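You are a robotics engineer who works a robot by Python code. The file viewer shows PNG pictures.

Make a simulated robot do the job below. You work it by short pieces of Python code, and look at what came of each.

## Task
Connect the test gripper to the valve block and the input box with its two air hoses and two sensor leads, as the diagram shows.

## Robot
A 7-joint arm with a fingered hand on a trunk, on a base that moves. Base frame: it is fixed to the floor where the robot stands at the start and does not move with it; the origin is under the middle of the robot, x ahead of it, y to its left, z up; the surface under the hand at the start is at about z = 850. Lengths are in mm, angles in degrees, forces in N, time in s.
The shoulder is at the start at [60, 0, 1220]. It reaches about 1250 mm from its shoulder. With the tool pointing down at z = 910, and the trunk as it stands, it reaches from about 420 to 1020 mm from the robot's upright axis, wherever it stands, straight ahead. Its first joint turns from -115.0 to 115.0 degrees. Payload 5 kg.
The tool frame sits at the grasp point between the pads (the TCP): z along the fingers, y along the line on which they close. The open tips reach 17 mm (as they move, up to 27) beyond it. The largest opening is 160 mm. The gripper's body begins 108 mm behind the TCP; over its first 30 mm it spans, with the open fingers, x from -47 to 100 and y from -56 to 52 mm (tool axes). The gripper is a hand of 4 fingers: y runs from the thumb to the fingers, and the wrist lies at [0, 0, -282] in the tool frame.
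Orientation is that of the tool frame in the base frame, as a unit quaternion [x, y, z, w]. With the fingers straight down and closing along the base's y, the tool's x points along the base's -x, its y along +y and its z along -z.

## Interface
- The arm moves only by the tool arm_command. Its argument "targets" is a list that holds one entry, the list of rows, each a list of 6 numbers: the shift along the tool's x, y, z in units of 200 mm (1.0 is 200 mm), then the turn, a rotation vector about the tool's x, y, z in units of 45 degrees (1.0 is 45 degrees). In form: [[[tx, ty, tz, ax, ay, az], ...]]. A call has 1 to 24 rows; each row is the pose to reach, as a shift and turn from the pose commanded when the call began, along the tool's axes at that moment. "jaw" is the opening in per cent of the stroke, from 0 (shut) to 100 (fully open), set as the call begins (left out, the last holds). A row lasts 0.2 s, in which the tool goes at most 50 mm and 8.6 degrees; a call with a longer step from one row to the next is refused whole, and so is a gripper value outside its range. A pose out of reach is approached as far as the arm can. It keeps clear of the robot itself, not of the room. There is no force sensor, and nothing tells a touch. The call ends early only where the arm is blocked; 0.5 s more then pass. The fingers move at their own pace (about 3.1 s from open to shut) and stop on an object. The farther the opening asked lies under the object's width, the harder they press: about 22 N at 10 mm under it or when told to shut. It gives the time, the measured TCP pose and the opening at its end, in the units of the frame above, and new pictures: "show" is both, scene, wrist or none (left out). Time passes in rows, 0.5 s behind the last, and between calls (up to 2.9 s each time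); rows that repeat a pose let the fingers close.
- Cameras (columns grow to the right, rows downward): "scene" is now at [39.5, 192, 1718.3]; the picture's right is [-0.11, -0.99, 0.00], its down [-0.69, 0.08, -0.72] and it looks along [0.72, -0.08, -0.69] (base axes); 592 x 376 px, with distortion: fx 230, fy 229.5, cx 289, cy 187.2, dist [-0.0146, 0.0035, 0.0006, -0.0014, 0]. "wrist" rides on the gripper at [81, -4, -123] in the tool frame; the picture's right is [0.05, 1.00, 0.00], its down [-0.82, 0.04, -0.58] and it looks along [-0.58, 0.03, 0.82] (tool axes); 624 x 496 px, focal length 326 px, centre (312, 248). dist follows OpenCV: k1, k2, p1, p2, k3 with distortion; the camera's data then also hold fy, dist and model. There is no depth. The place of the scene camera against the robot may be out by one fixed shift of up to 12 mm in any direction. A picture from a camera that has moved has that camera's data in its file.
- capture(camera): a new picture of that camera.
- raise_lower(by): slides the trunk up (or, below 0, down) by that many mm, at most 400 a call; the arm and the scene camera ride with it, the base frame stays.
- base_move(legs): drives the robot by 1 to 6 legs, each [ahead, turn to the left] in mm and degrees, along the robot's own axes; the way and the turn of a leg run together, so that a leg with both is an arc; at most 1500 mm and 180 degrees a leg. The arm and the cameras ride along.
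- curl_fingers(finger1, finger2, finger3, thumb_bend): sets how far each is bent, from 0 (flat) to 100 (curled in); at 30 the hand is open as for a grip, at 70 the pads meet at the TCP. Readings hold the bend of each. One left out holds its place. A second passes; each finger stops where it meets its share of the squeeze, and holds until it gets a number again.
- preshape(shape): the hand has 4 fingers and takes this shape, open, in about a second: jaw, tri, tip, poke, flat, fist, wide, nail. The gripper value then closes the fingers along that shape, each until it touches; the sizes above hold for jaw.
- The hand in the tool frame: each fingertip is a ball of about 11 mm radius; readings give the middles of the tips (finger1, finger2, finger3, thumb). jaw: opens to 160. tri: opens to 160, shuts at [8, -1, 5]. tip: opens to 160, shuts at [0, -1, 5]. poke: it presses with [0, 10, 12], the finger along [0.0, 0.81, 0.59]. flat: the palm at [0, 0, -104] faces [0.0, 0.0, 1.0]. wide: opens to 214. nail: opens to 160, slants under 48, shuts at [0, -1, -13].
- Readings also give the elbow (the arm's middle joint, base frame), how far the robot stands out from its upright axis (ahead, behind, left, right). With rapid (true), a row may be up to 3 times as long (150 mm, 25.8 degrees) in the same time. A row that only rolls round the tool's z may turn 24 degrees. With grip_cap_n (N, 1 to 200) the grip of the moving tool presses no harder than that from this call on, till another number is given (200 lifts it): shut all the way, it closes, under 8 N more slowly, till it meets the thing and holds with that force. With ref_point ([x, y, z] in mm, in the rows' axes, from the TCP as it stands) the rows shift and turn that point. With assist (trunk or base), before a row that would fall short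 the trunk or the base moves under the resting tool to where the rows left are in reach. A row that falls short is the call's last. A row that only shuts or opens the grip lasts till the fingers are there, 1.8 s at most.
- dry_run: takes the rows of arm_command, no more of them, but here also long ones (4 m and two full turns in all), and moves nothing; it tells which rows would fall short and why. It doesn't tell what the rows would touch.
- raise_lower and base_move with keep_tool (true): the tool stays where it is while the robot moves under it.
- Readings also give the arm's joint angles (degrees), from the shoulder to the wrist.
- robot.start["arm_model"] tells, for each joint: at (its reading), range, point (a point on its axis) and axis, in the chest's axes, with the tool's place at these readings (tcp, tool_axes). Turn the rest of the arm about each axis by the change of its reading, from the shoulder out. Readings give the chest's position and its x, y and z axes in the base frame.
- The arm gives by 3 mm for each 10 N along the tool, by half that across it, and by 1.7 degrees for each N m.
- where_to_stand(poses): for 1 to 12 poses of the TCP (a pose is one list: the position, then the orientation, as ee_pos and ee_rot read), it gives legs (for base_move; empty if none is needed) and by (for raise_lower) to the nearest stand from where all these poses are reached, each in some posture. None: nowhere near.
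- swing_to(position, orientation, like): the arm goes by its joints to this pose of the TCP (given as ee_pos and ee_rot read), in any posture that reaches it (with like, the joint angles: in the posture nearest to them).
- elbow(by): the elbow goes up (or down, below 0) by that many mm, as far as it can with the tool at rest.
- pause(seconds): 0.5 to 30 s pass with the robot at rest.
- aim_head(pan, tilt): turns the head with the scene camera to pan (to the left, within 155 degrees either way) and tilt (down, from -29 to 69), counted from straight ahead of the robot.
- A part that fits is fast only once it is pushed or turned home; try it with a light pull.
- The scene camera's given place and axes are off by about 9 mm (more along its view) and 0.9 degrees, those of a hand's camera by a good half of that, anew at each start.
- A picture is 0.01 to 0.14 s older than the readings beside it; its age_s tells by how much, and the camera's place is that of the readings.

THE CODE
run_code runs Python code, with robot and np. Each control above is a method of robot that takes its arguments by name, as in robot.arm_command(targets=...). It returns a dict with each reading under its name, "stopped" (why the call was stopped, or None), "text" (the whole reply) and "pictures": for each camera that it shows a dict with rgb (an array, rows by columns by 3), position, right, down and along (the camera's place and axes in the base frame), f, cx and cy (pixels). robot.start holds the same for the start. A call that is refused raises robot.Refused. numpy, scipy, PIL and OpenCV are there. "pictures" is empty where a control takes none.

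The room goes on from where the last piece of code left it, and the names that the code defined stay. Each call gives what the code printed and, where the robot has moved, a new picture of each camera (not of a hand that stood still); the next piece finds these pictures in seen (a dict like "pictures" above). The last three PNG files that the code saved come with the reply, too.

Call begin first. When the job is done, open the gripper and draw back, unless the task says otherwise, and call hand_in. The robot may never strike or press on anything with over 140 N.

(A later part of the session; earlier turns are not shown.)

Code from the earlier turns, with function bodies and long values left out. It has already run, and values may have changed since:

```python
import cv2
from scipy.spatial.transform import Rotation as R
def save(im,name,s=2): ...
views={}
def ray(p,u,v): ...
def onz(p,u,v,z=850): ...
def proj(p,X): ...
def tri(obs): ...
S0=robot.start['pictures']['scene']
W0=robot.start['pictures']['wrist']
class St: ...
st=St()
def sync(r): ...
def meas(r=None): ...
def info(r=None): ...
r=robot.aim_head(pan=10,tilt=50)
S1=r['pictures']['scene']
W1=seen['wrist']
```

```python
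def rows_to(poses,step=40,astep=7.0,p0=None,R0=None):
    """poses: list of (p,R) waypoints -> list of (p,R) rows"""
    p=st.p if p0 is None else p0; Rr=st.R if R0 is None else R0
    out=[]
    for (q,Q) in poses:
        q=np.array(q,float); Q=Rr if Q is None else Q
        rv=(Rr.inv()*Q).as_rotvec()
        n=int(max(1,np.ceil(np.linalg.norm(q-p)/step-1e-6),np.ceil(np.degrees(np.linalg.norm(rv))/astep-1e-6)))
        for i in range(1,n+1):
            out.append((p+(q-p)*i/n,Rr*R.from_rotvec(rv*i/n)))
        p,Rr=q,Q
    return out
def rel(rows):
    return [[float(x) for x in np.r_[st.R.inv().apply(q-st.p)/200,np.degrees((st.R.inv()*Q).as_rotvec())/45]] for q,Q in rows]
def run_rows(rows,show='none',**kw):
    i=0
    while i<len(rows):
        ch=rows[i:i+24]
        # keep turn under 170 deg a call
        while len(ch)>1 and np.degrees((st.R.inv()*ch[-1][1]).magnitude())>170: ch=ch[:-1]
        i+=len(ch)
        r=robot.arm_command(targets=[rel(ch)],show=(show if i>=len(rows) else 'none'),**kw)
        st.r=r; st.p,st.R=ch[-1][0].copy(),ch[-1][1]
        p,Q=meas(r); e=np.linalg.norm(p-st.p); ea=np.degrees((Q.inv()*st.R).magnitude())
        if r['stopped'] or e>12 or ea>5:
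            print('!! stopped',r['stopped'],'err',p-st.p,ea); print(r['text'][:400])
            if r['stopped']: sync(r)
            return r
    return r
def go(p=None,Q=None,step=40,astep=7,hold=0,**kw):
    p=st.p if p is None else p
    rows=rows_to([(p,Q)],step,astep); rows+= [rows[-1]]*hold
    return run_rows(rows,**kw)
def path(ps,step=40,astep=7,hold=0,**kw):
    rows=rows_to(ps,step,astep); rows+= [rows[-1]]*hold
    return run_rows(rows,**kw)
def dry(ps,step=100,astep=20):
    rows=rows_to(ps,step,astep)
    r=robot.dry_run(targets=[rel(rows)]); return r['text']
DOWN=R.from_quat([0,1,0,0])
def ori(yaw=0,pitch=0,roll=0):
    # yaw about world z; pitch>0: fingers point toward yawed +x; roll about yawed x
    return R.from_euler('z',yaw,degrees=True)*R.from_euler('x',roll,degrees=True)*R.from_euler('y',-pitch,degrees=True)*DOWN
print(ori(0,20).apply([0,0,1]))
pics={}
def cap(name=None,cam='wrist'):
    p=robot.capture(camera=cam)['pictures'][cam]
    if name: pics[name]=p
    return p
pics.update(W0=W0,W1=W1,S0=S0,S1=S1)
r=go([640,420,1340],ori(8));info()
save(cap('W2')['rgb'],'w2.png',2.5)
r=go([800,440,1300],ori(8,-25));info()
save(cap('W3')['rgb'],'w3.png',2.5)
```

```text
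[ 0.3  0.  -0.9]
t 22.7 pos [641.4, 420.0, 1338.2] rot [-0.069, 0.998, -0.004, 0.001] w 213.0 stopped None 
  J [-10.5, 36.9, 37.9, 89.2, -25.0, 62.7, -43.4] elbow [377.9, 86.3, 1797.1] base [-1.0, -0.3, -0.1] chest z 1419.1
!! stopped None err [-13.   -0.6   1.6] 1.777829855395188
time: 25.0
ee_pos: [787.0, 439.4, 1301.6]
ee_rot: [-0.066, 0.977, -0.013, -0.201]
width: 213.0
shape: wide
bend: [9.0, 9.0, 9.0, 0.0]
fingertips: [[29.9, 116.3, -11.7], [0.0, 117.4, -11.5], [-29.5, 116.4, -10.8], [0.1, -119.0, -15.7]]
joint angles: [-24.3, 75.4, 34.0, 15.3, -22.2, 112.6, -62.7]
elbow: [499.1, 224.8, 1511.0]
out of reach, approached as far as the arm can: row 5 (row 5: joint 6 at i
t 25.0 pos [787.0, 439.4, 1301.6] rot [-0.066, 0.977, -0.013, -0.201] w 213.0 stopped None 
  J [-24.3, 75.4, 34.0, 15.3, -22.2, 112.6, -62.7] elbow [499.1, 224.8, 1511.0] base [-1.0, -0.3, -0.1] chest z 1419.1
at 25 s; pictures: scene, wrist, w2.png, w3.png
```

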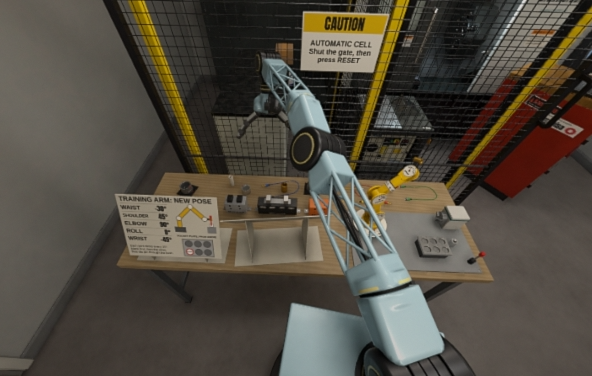

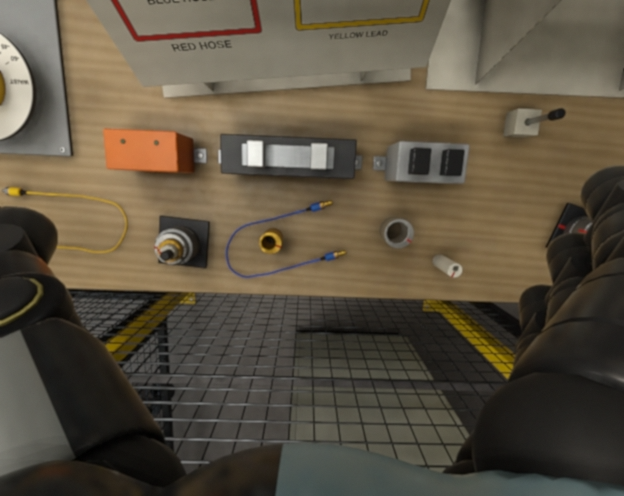

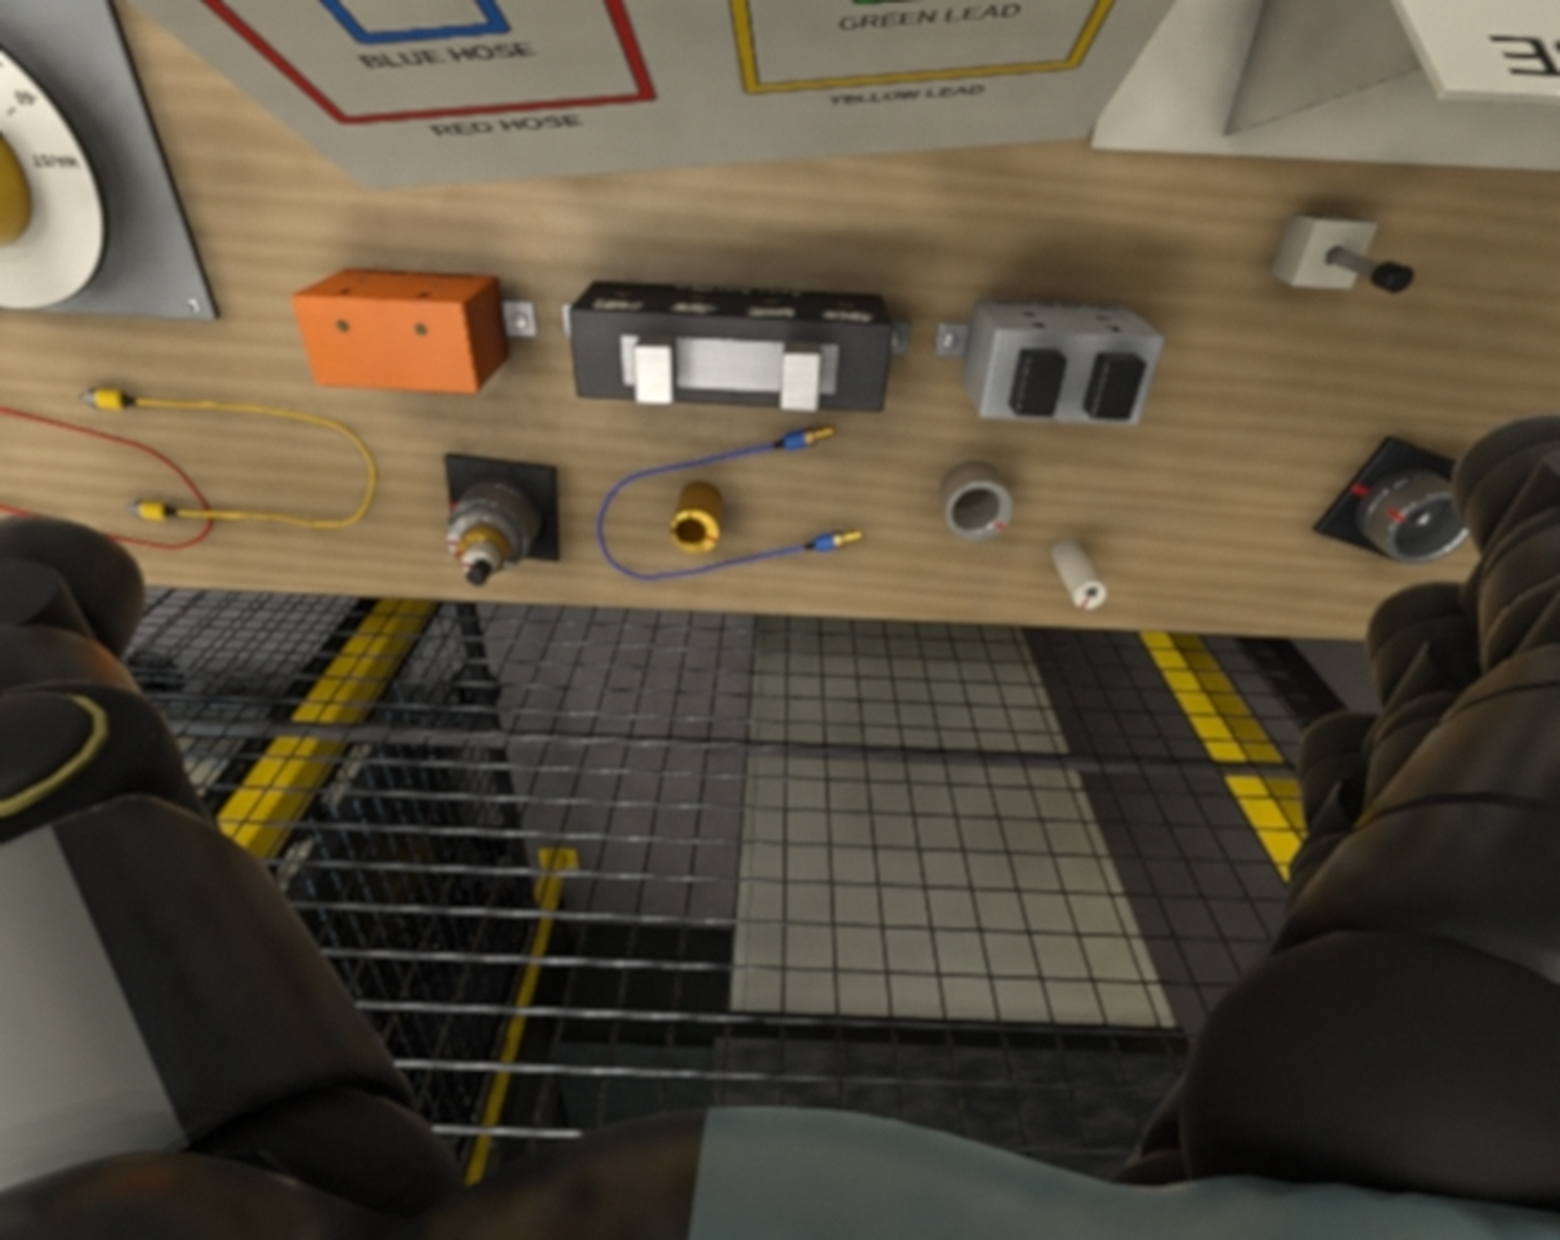

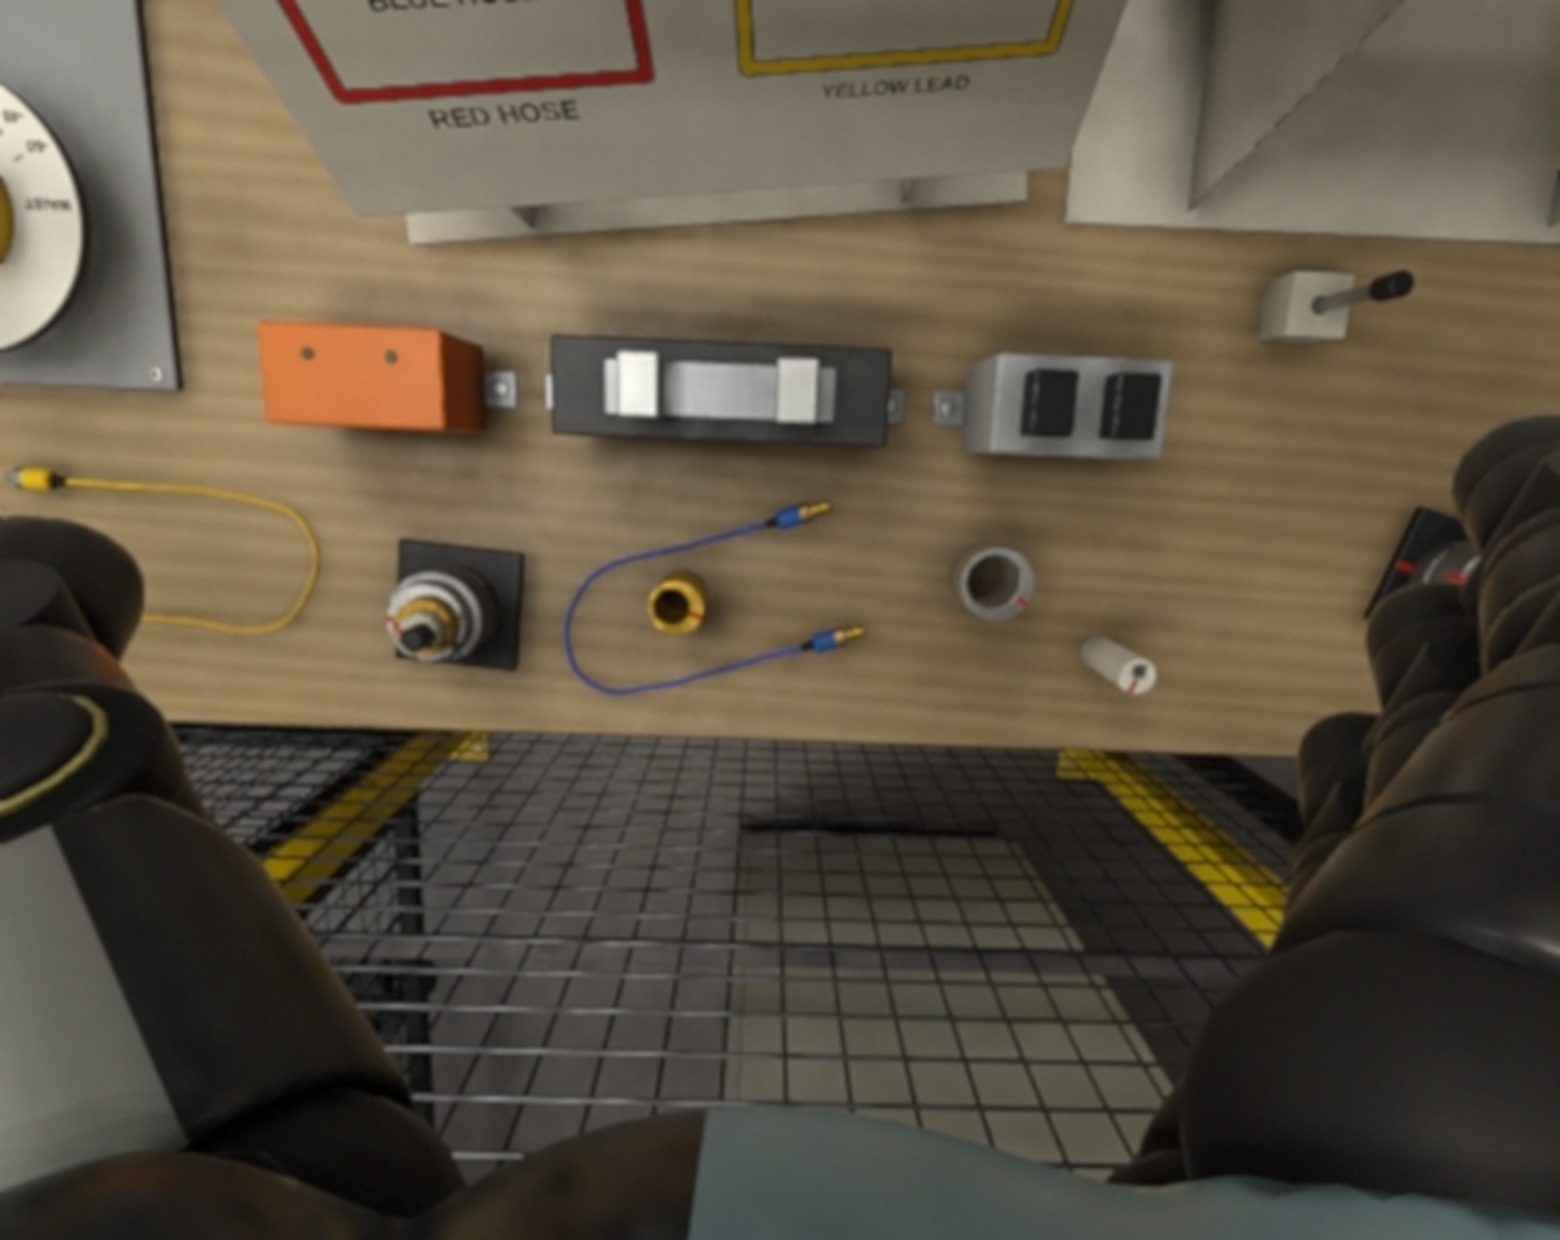

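```python
sync(st.r)
r=go([780,420,1290],ori(8));info()
print(dry([([780,420,1290],ori(-82)),([780,420,1290],ori(-172))]))
print(dry([([780,420,1290],ori(98)),([780,420,1290],ori(188))]))
```

```text
t 26.6 pos [781.2, 421.6, 1289.4] rot [-0.069, 0.998, -0.004, -0.001] w 213.0 stopped None 
  J [-16.1, 50.3, 26.9, 67.0, -22.4, 67.8, -54.9] elbow [446.3, 134.2, 1713.3] base [-1.0, -0.3, -0.1] chest z 1422.1
would fall short: row 10 (row 10: joint 7 at its end (1 is at the shoulder); short by 1.0 mm and 40.0 degrees; another posture of the arm reaches the last pose; with assist the robot looks for a place from which the rows are in reach)
fingertips at the last pose, as now bent (base frame): [[828.0, 308.0, 1302.0], [798.0, 303.0, 1302.0], [768.0, 299.0, 1302.0], [764.0, 537.0, 1307.0]]
would fall short: row 8, 9, 10 (row 8: joint 7 at its end (1 is at the shoulder); short by 2.0 mm and 4.0 degrees; another posture of the arm reaches the last pose; with assist the robot looks for a place from which the rows are in reach)
fingertips at the last pose, as now bent (base frame): [[828.0, 308.0, 1302.0], [798.0, 303.0, 1302.0], [768.0, 299.0, 1302.0], [764.0, 537.0, 1307.0]]
at 27 s; pictures: scene, wrist
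```

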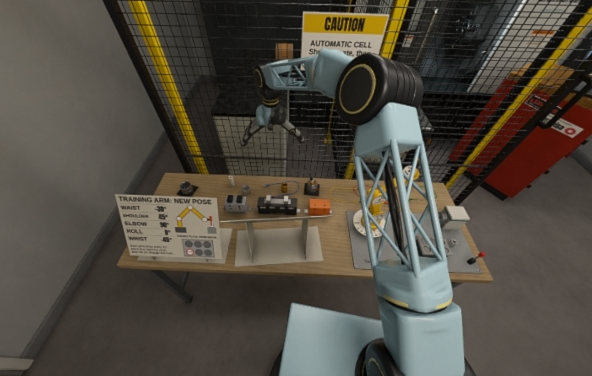

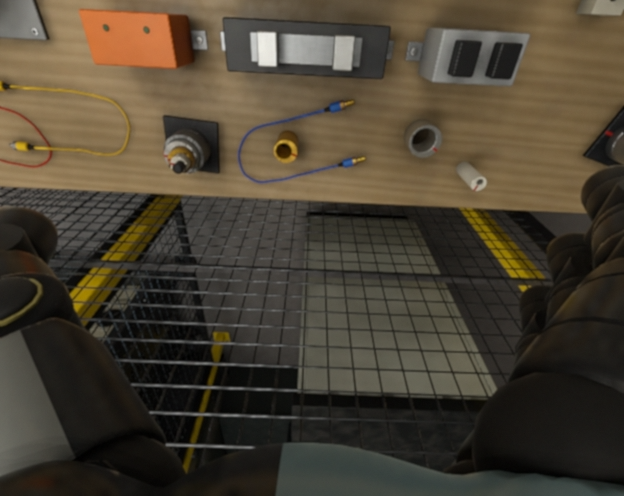

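```python
cap('W4')
r=go([790,420,1290],ori(-82),astep=15)
r=go([790,420,1260],ori(-172),astep=15);info()
save(cap('W5')['rgb'],'w2.png',2.5)
```

```text
Traceback (most recent call last):
  File "code8", line 4, in <module>
    r=go([790,420,1260],ori(-172),astep=15);info()
  File "code6", line 34, in go
    return run_rows(rows,**kw)
  File "code6", line 23, in run_rows
    r=robot.arm_command(targets=[rel(ch)],show=(show if i>=len(rows) else 'none'),**kw)
Refused: row 1 steps farther than a row can; nothing moved
at 28 s; pictures: scene, wrist
```

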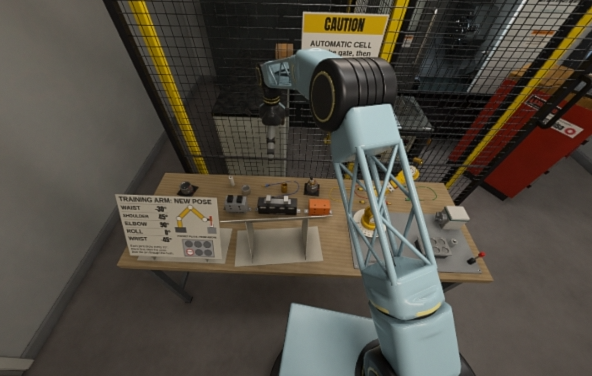

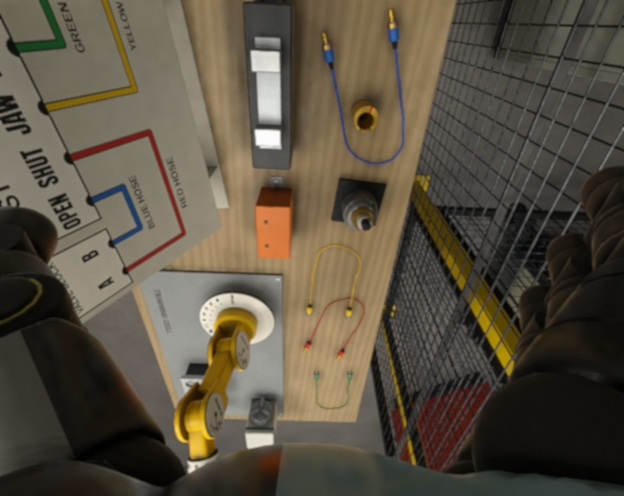

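```python
pics['W5a']=seen['wrist']
r=go([790,420,1260],ori(-172));info()
save(cap('W5')['rgb'],'w2.png',2.5)
```

```text
t 31.3 pos [791.6, 419.8, 1260.0] rot [0.998, 0.068, 0.001, 0.0] w 213.0 stopped None 
  J [-35.8, 50.4, -11.2, 66.4, 9.5, 64.0, 106.4] elbow [400.1, 233.2, 1708.1] base [-1.0, -0.3, -0.1] chest z 1419.0
at 31 s; pictures: scene, wrist, w2.png
```

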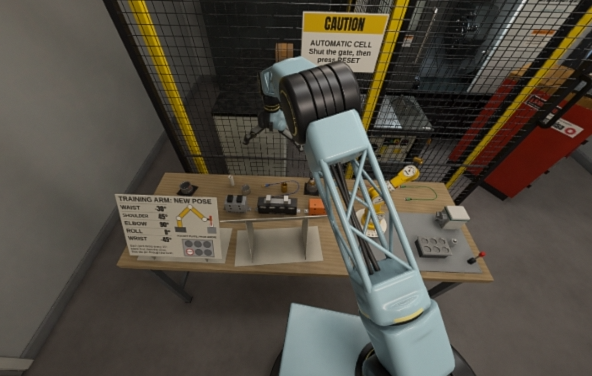

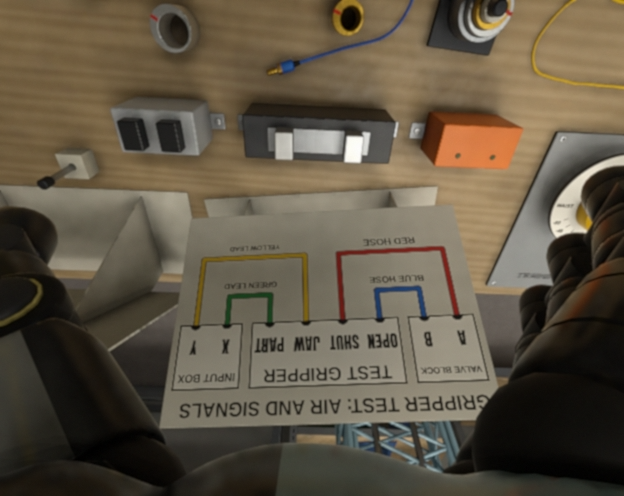

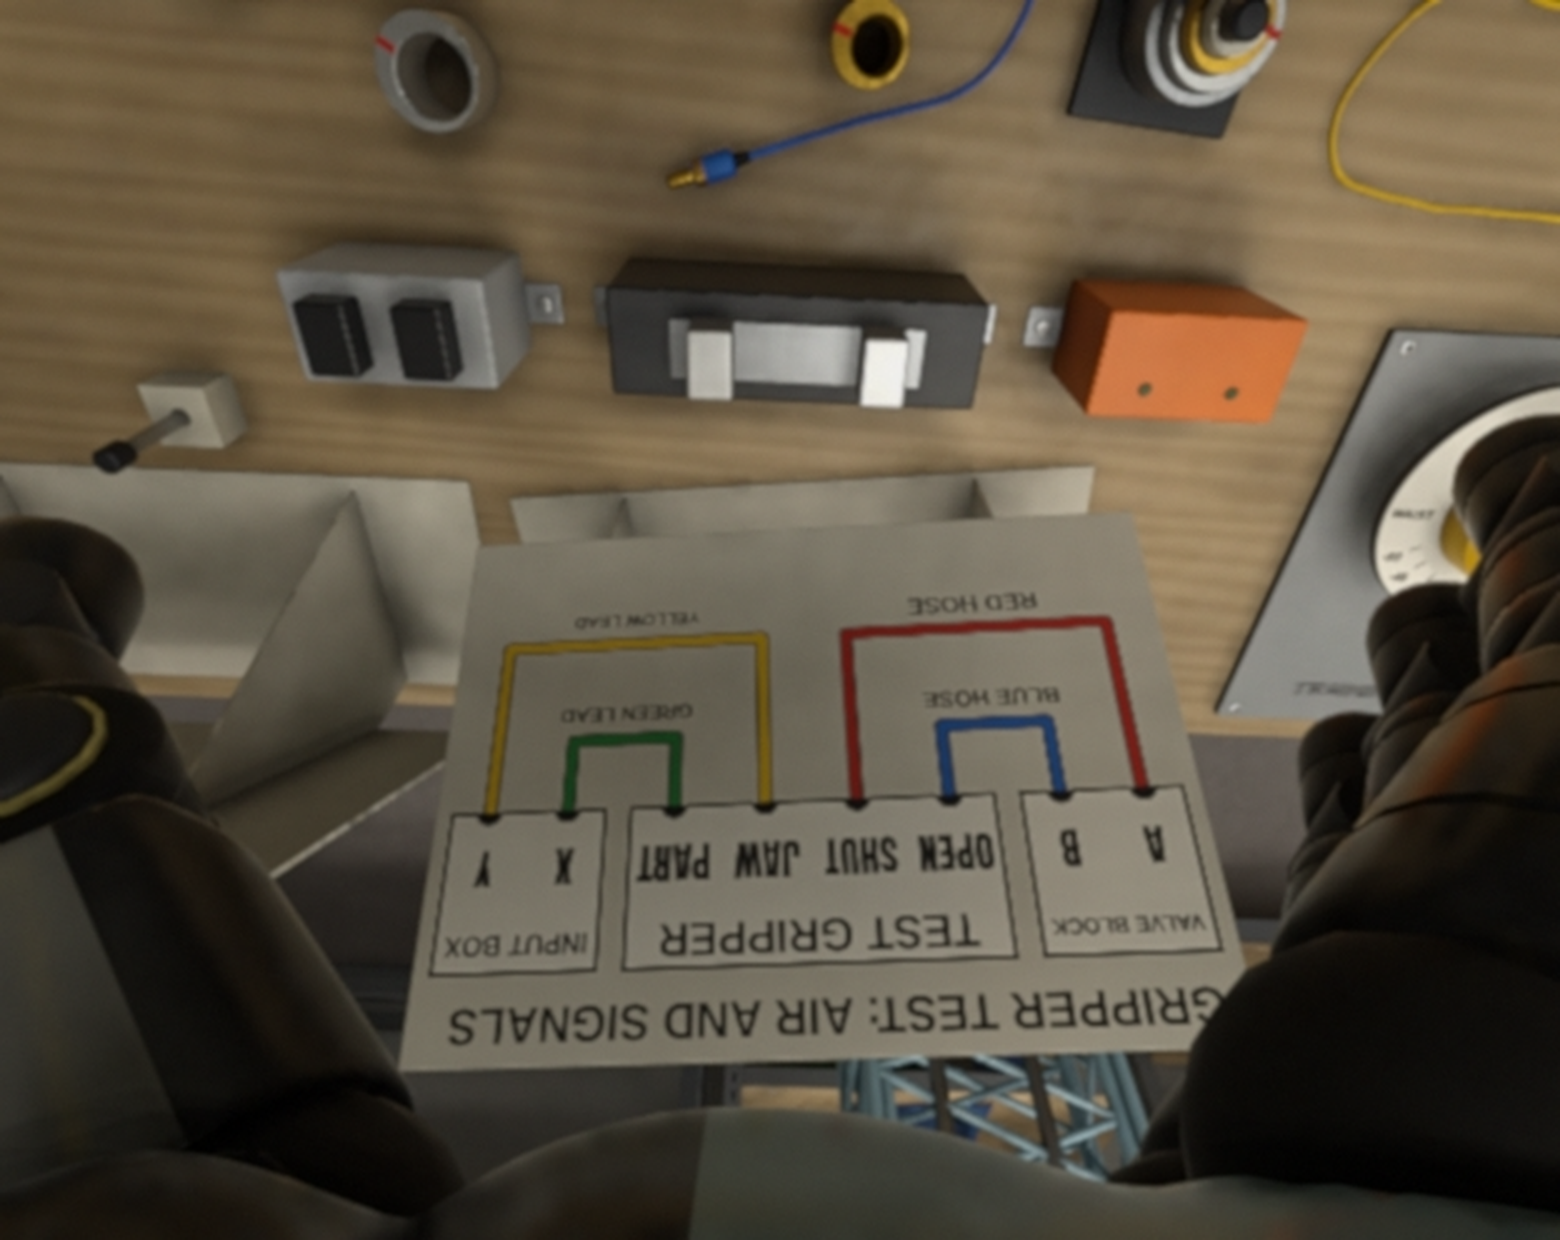

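```python
def T25(**kw):
    return tri([(pics[k],(v[0]+.5)/2.5-.5,(v[1]+.5)/2.5-.5) for k,v in kw.items()])
F={}
F['box_fr']=dict(W2=(296,295),W3=(262,323),W5=(1270,421),W0=(917,548))
F['box_fl']=dict(W2=(458,303),W3=(440,330),W5=(1090,415),W0=(1148,533))
F['box_br']=dict(W2=(320,385),W3=(268,421),W5=(1305,322),W0=(918,650))
F['box_bl']=dict(W2=(473,392),W3=(444,430),W5=(1113,312),W0=(1132,635))
F['g_fr']=dict(W2=(572,308),W3=(552,336),W5=(974,407))
F['g_fl']=dict(W2=(893,322),W3=(892,349),W5=(615,392))
F['g_br']=dict(W2=(578,396),W3=(553,432),W5=(984,305))
F['g_bl']=dict(W2=(884,408),W3=(886,445),W5=(608,288))
F['v_fr']=dict(W2=(992,331),W3=(998,354),W5=(496,387))
F['v_fl']=dict(W2=(1162,337),W3=(1172,361),W5=(307,380))
F['v_br']=dict(W2=(980,416),W3=(989,453),W5=(482,279))
F['v_bl']=dict(W2=(1138,423),W3=(1161,459),W5=(279,270))
F['board_br']=dict(W2=(368,188),W3=(357,217),W5=(1130,514),W0=(1063,411),W1=(977,292))
F['board_bl']=dict(W3=(1064,165),W5=(480,547),W2=(1092,140))
F['foot_r']=dict(W3=(410,243),W5=(1094,467))
F['foot_l']=dict(W3=(1027,200),W5=(512,499))
F['red1']=dict(W2=(343,122),W3=(342,98),W5=(1108,622),W1=(1050,240))
F['red2']=dict(W2=(650,97),W3=(648,76),W5=(847,633),W1=(1360,176))
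F['yel2']=dict(W2=(1076,63),W3=(1056,47),W5=(509,651))
F['knob']=dict(W2=(1395,276),W3=(1397,285),W5=(110,458))
F['brass']=dict(W2=(694,530),W3=(675,606),W5=(870,44))
F['tabscrew']=dict(W2=(520,319),W3=(501,388),W5=(1042,327))
F['platecorner']=dict(W2=(216,318),W3=(181,389),W5=(1392,329),W0=(720,561),W1=(736,428))
for k,v in F.items():
    X,e=T25(**v);print(k,X,np.array(e).ravel())
```

```text
box_fr [747.2 120.5 920.9] [-2.1 -0.1  0.2  0.9 -4.3  1.  -1.5  1.7]
box_fl [731.3 225.5 923.7] [-0.2 -0.1 -0.8  0.6 -2.4  1.1 -1.5  1.1]
box_br [804.1 129.9 923.2] [-1.3  0.1  1.   0.9 -2.   1.1 -0.7  0.6]
box_bl [788.9 234.9 924.2] [ 0.7  0.4 -0.   0.1 -1.1  1.5 -1.6  0.9]
g_fr [722.4 292.7 919. ] [-2.2 -0.3  0.3  1.1 -2.2  0.5]
g_fl [691.2 499.2 919.1] [-0.7 -0.6 -0.1  1.1 -0.9  0.7]
g_br [779.1 302.  919.6] [-0.4 -0.4  1.2  1.2  0.6  0.9]
g_bl [748.3 507.9 918.4] [-1.  -0.5  0.   0.8 -1.3  0.5]
v_fr [683.1 563.7 924.6] [ 0.3 -0.5  0.   1.4  0.5  1. ]
v_fl [666.4 671.5 923.7] [-0.5 -0.6 -0.   1.1 -0.5  0.7]
v_br [740.8 573.8 920.3] [-1.  -0.4  0.4  0.6 -0.9  0.4]
v_bl [724.5 681.9 920.5] [-1.2 -0.7 -0.5  0.6 -2.4  0.3]
board_br [675.8 174.1 923.6] [-1.3  0.5  1.  -0.1 -2.   0.5  0.7  1.7 -1.8 -0.2]
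board_bl [571.6 578.8 923.2] [ 1.1  1.6 -2.   0.9 -3.4 -1.2]
foot_r [672.6 167.2 840.7] [-0.8  0.  -0.7 -0.1]
foot_l [564.  579.7 835.8] [-0.8 -0.2 -0.8 -0.1]
red1 [633.8 193.4 989.1] [-1.2  0.6 -0.2  0.5 -2.2  0.6 -0.9  0.3]
red2 [595.4 342.5 988.8] [-1.1  1.1  0.3  1.1 -1.5  1.2 -1.  -0.5]
yel2 [541.9 541.6 985.8] [-1.  -0.6 -0.   0.9 -0.8  0.4]
knob [603.3 783.2 940.3] [-0.7 -0.8 -0.6  1.2 -1.2  0.8]
brass [880.5 391.9 896.1] [-0.5 -0.4  0.6  1.1 -0.2  1.2]
tabscrew [758.4 242.7 846.8] [-0.9 -0.4  0.2  1.2 -1.1  0.8]
platecorner [800.2  25.5 850.7] [-0.8  0.6 -0.5  1.2 -2.6  1.   0.3  0.6 -0.6 -0.9]
at 31 s; pictures: none, as the robot has not moved
```

```python
import time
r=go([700,300,1400],ori(-172));info()
ims=[]
for sh in ['tip','nail']:
    r=robot.preshape(shape=sh);print(sh,r['width'],r['bend'],r['fingertips'])
    for j in [50,30,20,10,5,0]:
        r=go(jaw=j,hold=5);print(j,r['width'],r['bend'],r['fingertips'])
        if j in(20,5): ims.append(cap()['rgb'])
save(np.vstack([np.hstack(ims[:2]),np.hstack(ims[2:])]),'a.png',1.4)
```

```text
t 33.4 pos [701.4, 299.5, 1402.4] rot [0.997, 0.071, 0.001, 0.001] w 213.0 stopped None 
  J [-34.6, 28.4, -13.5, 87.4, 7.0, 64.9, 101.4] elbow [292.1, 149.9, 1839.6] base [-1.0, -0.3, -0.1] chest z 1418.9
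tip 159.9 [1.0, 30.0, 1.0, 23.0] [[29.6, 124.4, -14.5], [-0.6, 90.7, 5.7], [-30.5, 125.1, -14.8], [-0.1, -95.4, 2.9]]
50 79.5 [2.0, 50.0, 2.0, 50.0] [[29.4, 122.7, -12.8], [0.0, 49.9, 6.2], [-29.6, 123.1, -12.8], [-0.2, -52.3, 3.7]]
30 47.9 [2.0, 58.0, 2.0, 58.0] [[30.2, 123.8, -13.2], [0.3, 34.1, 6.1], [-29.8, 123.9, -14.1], [0.5, -35.7, 4.2]]
20 30.8 [1.0, 62.0, 1.0, 62.0] [[29.9, 124.5, -15.5], [0.0, 26.5, 6.5], [-29.9, 125.4, -15.4], [-0.3, -28.7, 3.9]]
10 16.1 [2.0, 66.0, 2.0, 66.0] [[29.3, 123.5, -13.2], [0.2, 18.6, 5.6], [-29.9, 122.2, -12.3], [0.0, -21.0, 4.1]]
5 8.3 [2.0, 68.0, 2.0, 68.0] [[29.9, 124.1, -15.6], [0.0, 13.8, 6.0], [-30.2, 123.8, -15.5], [-0.3, -16.2, 4.3]]
0 0.1 [24.0, 71.0, 24.0, 70.0] [[30.3, 98.0, 3.8], [-0.5, 7.7, 5.2], [-30.4, 98.4, 3.5], [0.1, -8.5, 3.5]]
nail 158.9 [3.0, 35.0, 3.0, 33.0] [[30.1, 122.3, -14.0], [-0.5, 80.3, 10.3], [-30.0, 123.4, -14.1], [0.4, -84.2, 7.5]]
50 78.9 [1.0, 50.0, 1.0, 50.0] [[30.0, 124.9, -14.4], [0.4, 50.0, 5.7], [-30.3, 125.2, -14.7], [-0.3, -52.4, 4.0]]
30 48.6 [2.0, 62.0, 2.0, 45.0] [[29.7, 123.5, -15.7], [1.0, 35.4, -11.8], [-30.4, 123.6, -15.1], [-0.9, -37.7, -13.9]]
20 31.7 [3.0, 67.0, 5.0, 52.0] [[30.1, 121.3, -11.6], [0.9, 26.1, -12.5], [-29.5, 119.9, -9.8], [0.4, -29.1, -13.6]]
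10 16.6 [2.0, 71.0, 1.0, 57.0] [[29.9, 123.0, -13.3], [0.2, 17.8, -11.4], [-29.8, 124.8, -15.3], [-0.3, -21.0, -13.7]]
5 7.4 [1.0, 73.0, 1.0, 59.0] [[30.5, 124.8, -14.8], [-0.1, 14.9, -10.7], [-29.8, 124.8, -15.3], [0.0, -17.3, -13.7]]
0 0.0 [23.0, 76.0, 23.0, 87.0] [[30.3, 99.3, 3.0], [0.0, 6.4, -12.5], [-29.7, 98.9, 3.1], [0.2, -9.2, -15.3]]
at 63 s; pictures: scene, wrist, a.png
```

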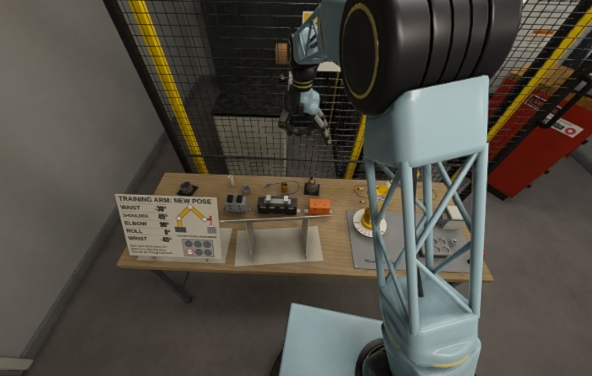

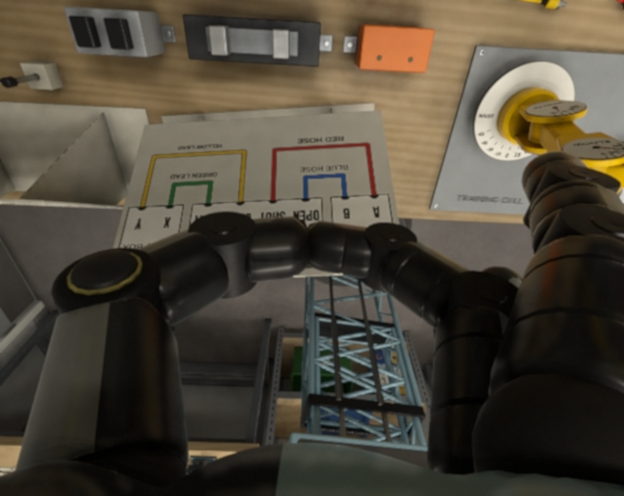

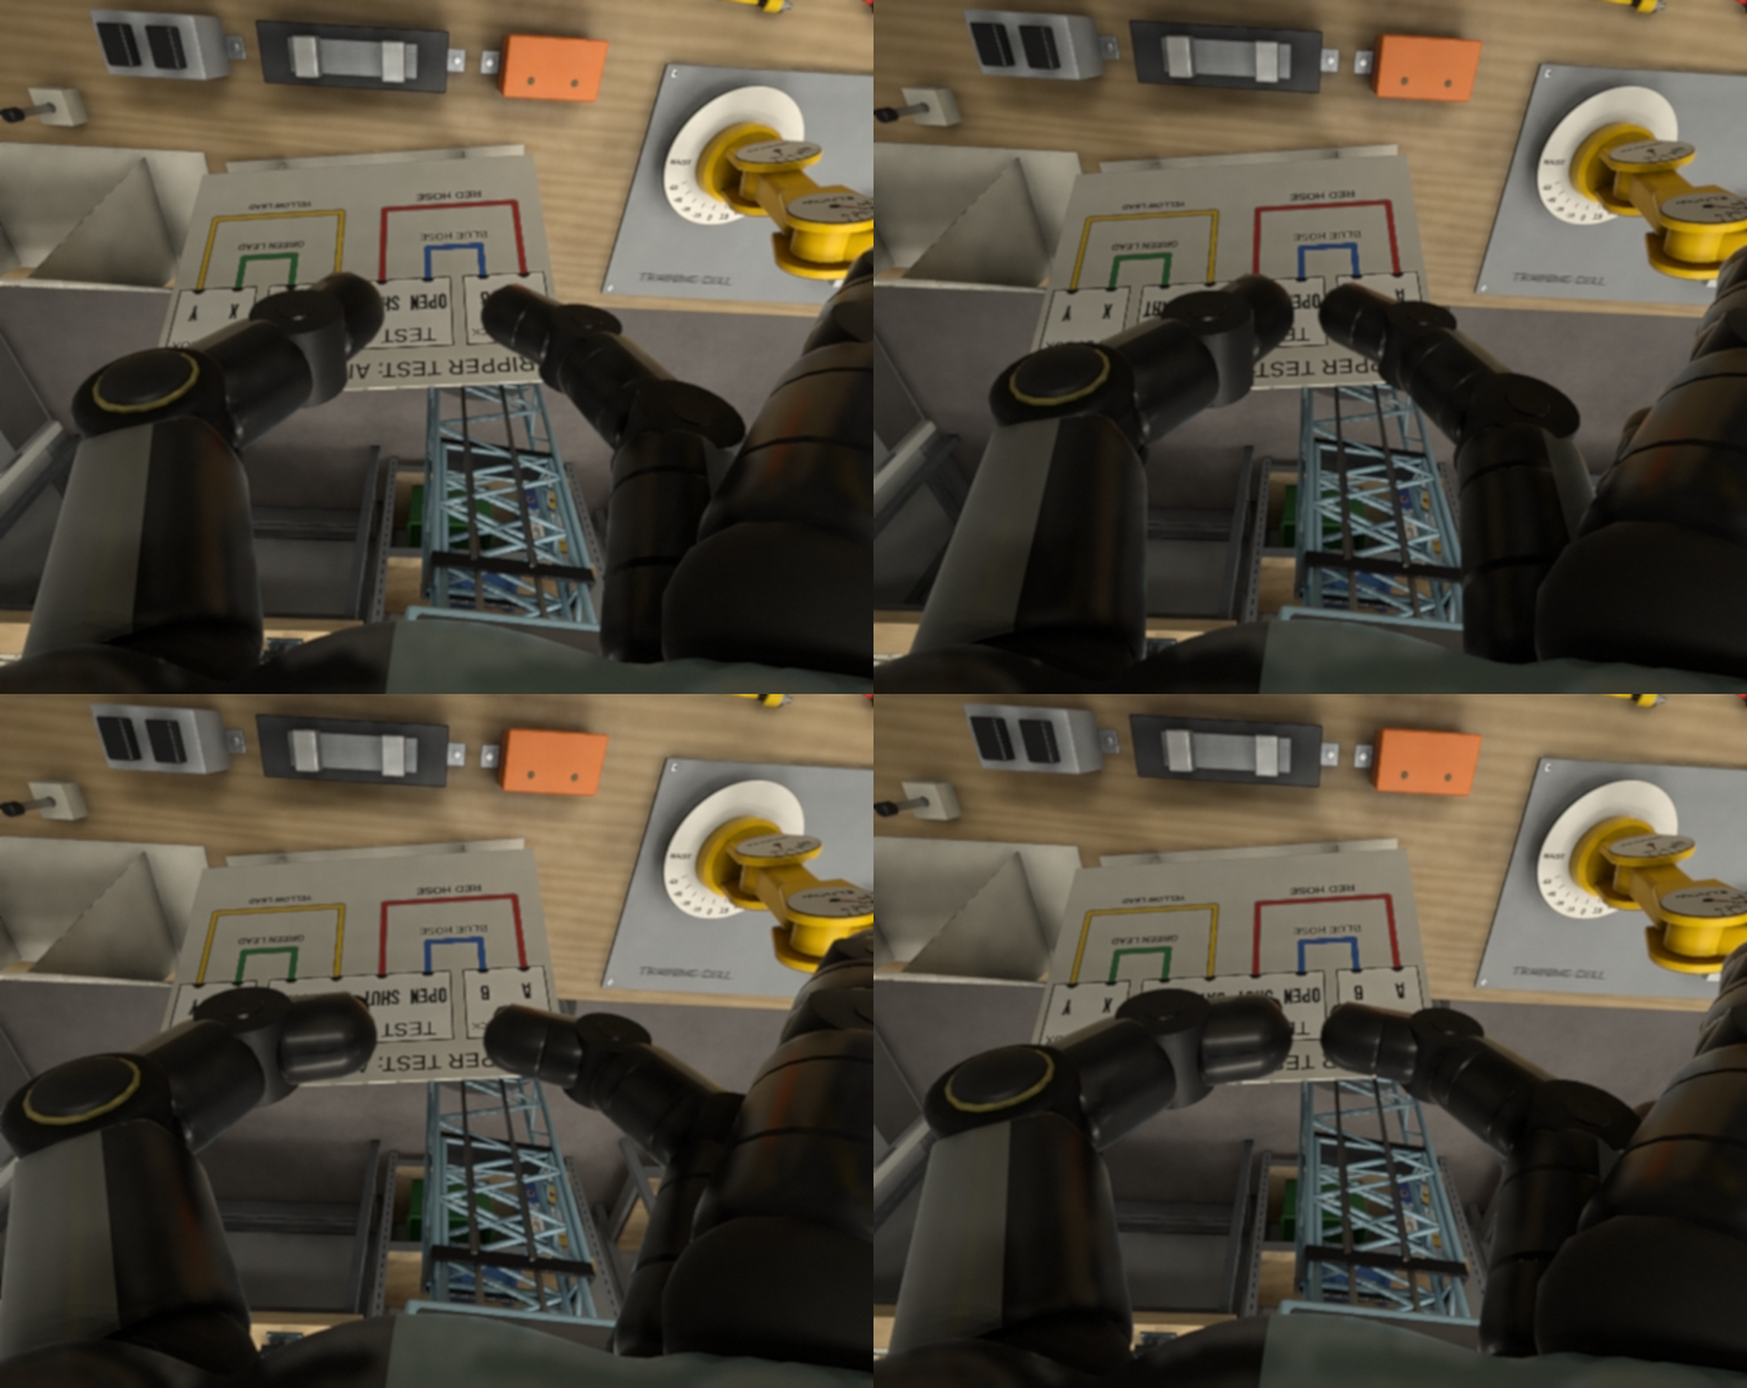

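```python
r=robot.preshape(shape='tip')
r=go(jaw=10,hold=12)
for b in [0,30,50,70,80,90,100,100]:
    r=robot.curl_fingers(finger1=b,finger3=b);print(b,r['width'],r['bend'],r['fingertips'])
pw=cap()
r=robot.aim_head(pan=10,tilt=20);ps=r['pictures']['scene']
u,v=proj(ps,st.p+[0,0,70])[0].astype(int)
save(ps['rgb'][v-70:v+70,u-80:u+80],'a.png',7)
print(r['text'])
```

```text
0 132.7 [2.0, 66.0, 0.0, 66.0] [[30.4, 123.4, -13.1], [0.4, 18.3, 5.9], [-30.1, 126.1, -16.1], [0.2, -21.5, 4.3]]
30 114.0 [17.0, 66.0, 20.0, 66.0] [[29.8, 103.5, 0.8], [0.4, 18.3, 5.9], [-30.1, 100.1, 3.2], [0.2, -21.5, 4.3]]
50 102.3 [28.0, 66.0, 22.0, 66.0] [[29.7, 92.4, 7.3], [0.4, 18.3, 5.9], [-30.5, 98.4, 4.9], [0.2, -21.5, 4.3]]
70 66.4 [47.0, 66.0, 40.0, 66.0] [[29.7, 54.4, 14.8], [0.4, 18.3, 5.9], [-30.2, 65.8, 15.9], [0.2, -21.5, 4.3]]
80 28.0 [70.0, 66.0, 61.0, 66.0] [[30.0, 9.6, 8.4], [0.4, 18.3, 5.9], [-30.2, 23.3, 15.7], [-0.5, -19.7, 4.1]]
90 19.1 [81.0, 66.0, 75.0, 66.0] [[30.0, -13.1, -9.2], [0.4, 18.3, 5.9], [-29.2, -2.2, 3.1], [0.1, -21.2, 3.9]]
100 29.9 [90.0, 66.0, 84.0, 66.0] [[30.0, -24.6, -28.2], [0.4, 18.3, 5.9], [-29.8, -20.2, -13.5], [0.1, -21.2, 3.9]]
100 41.3 [96.0, 66.0, 91.0, 67.0] [[30.1, -25.7, -43.6], [0.4, 18.3, 5.9], [-29.8, -26.4, -29.9], [0.3, -17.4, 2.6]]
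time: 81.0
ee_pos: [701.2, 299.4, 1402.7]
ee_rot: [0.997, 0.071, 0.001, 0.0]
width: 49.7
shape: fingers
bend: [100.0, 66.0, 97.0, 37.0]
fingertips: [[29.8, -24.6, -52.4], [0.4, 18.3, 5.9], [-29.4, -25.5, -46.4], [-0.1, -20.6, 3.4]]
joint angles: [-34.6, 28.4, -13.5, 87.3, 7.0, 65.0, 101.4]
elbow: [292.1, 149.9, 1839.6]
trunk travel left (down, up): [-775.0, 215.0]
robot x, y, heading: [-1.0, -0.3, -0.1]
stands out: [807.0, 310.0, 373.0, 350.0]
chest position: [-0.5, 0.4, 1418.9]
chest axes: [[1.0, 0.0, -0.0001], [0.0, 1.0, -0.0002], [0.0001, 0.0002, 1.0]]
head pan, tilt: [10.1, 20.0]
at 81 s; pictures: scene, wrist, a.png
```

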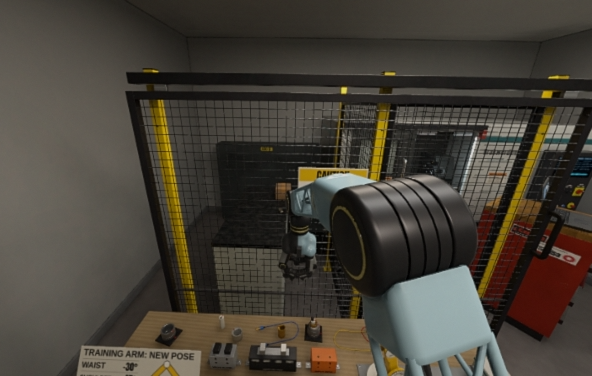

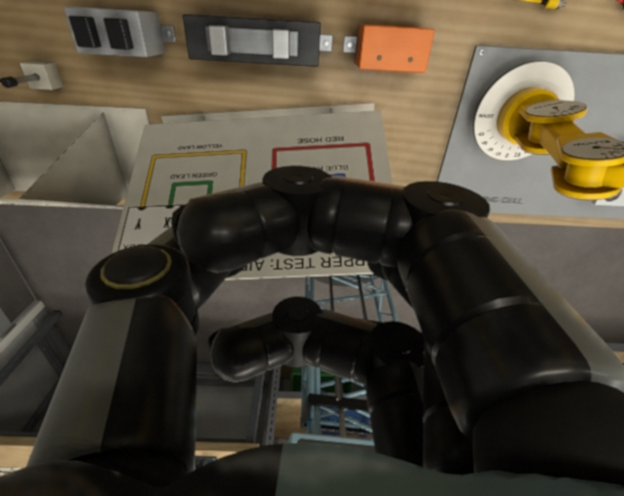

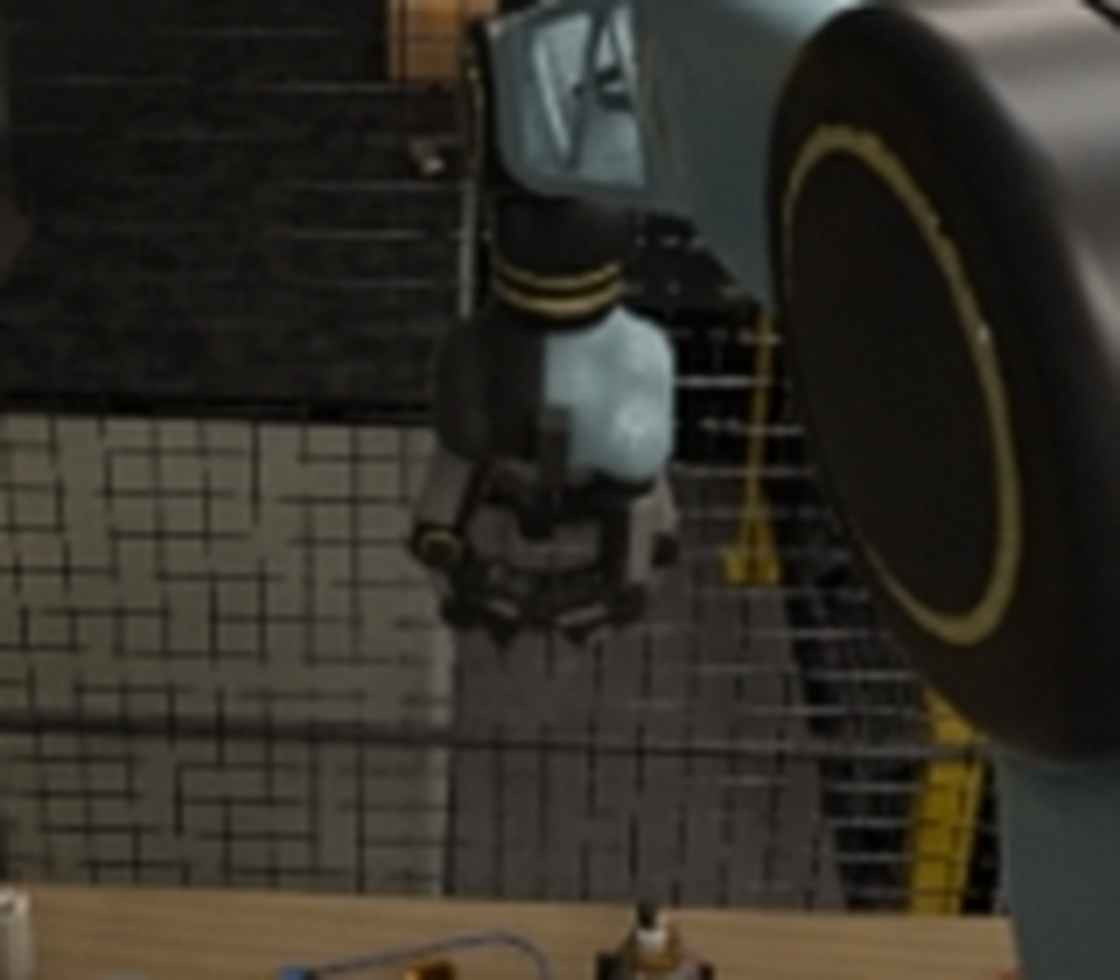

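```python
r=robot.preshape(shape='wide')
r=robot.aim_head(pan=20,tilt=50)
PHI=8.6
def U(u,v,z): return R.from_euler('z',PHI,degrees=True).apply([u,v,0])+[0,0,z]
def toU(X): return R.from_euler('z',-PHI,degrees=True).apply(np.array(X,float))
r=go(U(800,300,1300),ori(-82))
r=go(U(780,300,1250),ori(PHI));info()
r=go(U(735,290,1040),ori(PHI),hold=2);info()
save(cap('G1')['rgb'],'w1.png',2.5)
r=go(U(720,480,1030),ori(PHI),hold=2);info()
save(cap('G2')['rgb'],'w2.png',2.5)
r=go(U(745,100,1040),ori(PHI),hold=2);info()
save(cap('G3')['rgb'],'w3.png',2.5)
```

```text
t 89.5 pos [728.2, 412.2, 1250.6] rot [-0.079, 0.997, 0.0, -0.001] w 213.6 stopped None 
  J [-15.4, 46.5, 26.7, 79.7, -22.2, 59.0, -52.8] elbow [429.3, 121.2, 1735.9] base [-1.0, -0.3, -0.1] chest z 1419.0
t 91.4 pos [684.2, 393.8, 1042.0] rot [-0.078, 0.997, 0.0, -0.001] w 213.6 stopped None 
  J [-18.0, 56.9, 21.0, 89.3, -28.2, 39.1, -46.4] elbow [473.6, 149.6, 1657.1] base [-1.0, -0.3, -0.1] chest z 1418.7
t 93.1 pos [639.4, 580.6, 1031.0] rot [-0.076, 0.997, -0.001, 0.001] w 213.6 stopped None 
  J [-33.2, 64.8, 21.0, 72.2, -26.2, 47.6, -38.0] elbow [446.2, 269.8, 1595.7] base [-1.0, -0.3, -0.1] chest z 1418.7
t 95.9 pos [721.7, 207.3, 1040.9] rot [-0.076, 0.997, -0.001, 0.001] w 213.6 stopped None 
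  J [-2.5, 53.9, 20.7, 97.3, -30.4, 34.4, -58.0] elbow [486.3, 35.6, 1678.0] base [-1.0, -0.3, -0.1] chest z 1418.8
at 96 s; pictures: scene, wrist, w1.png, w2.png, w3.png
```

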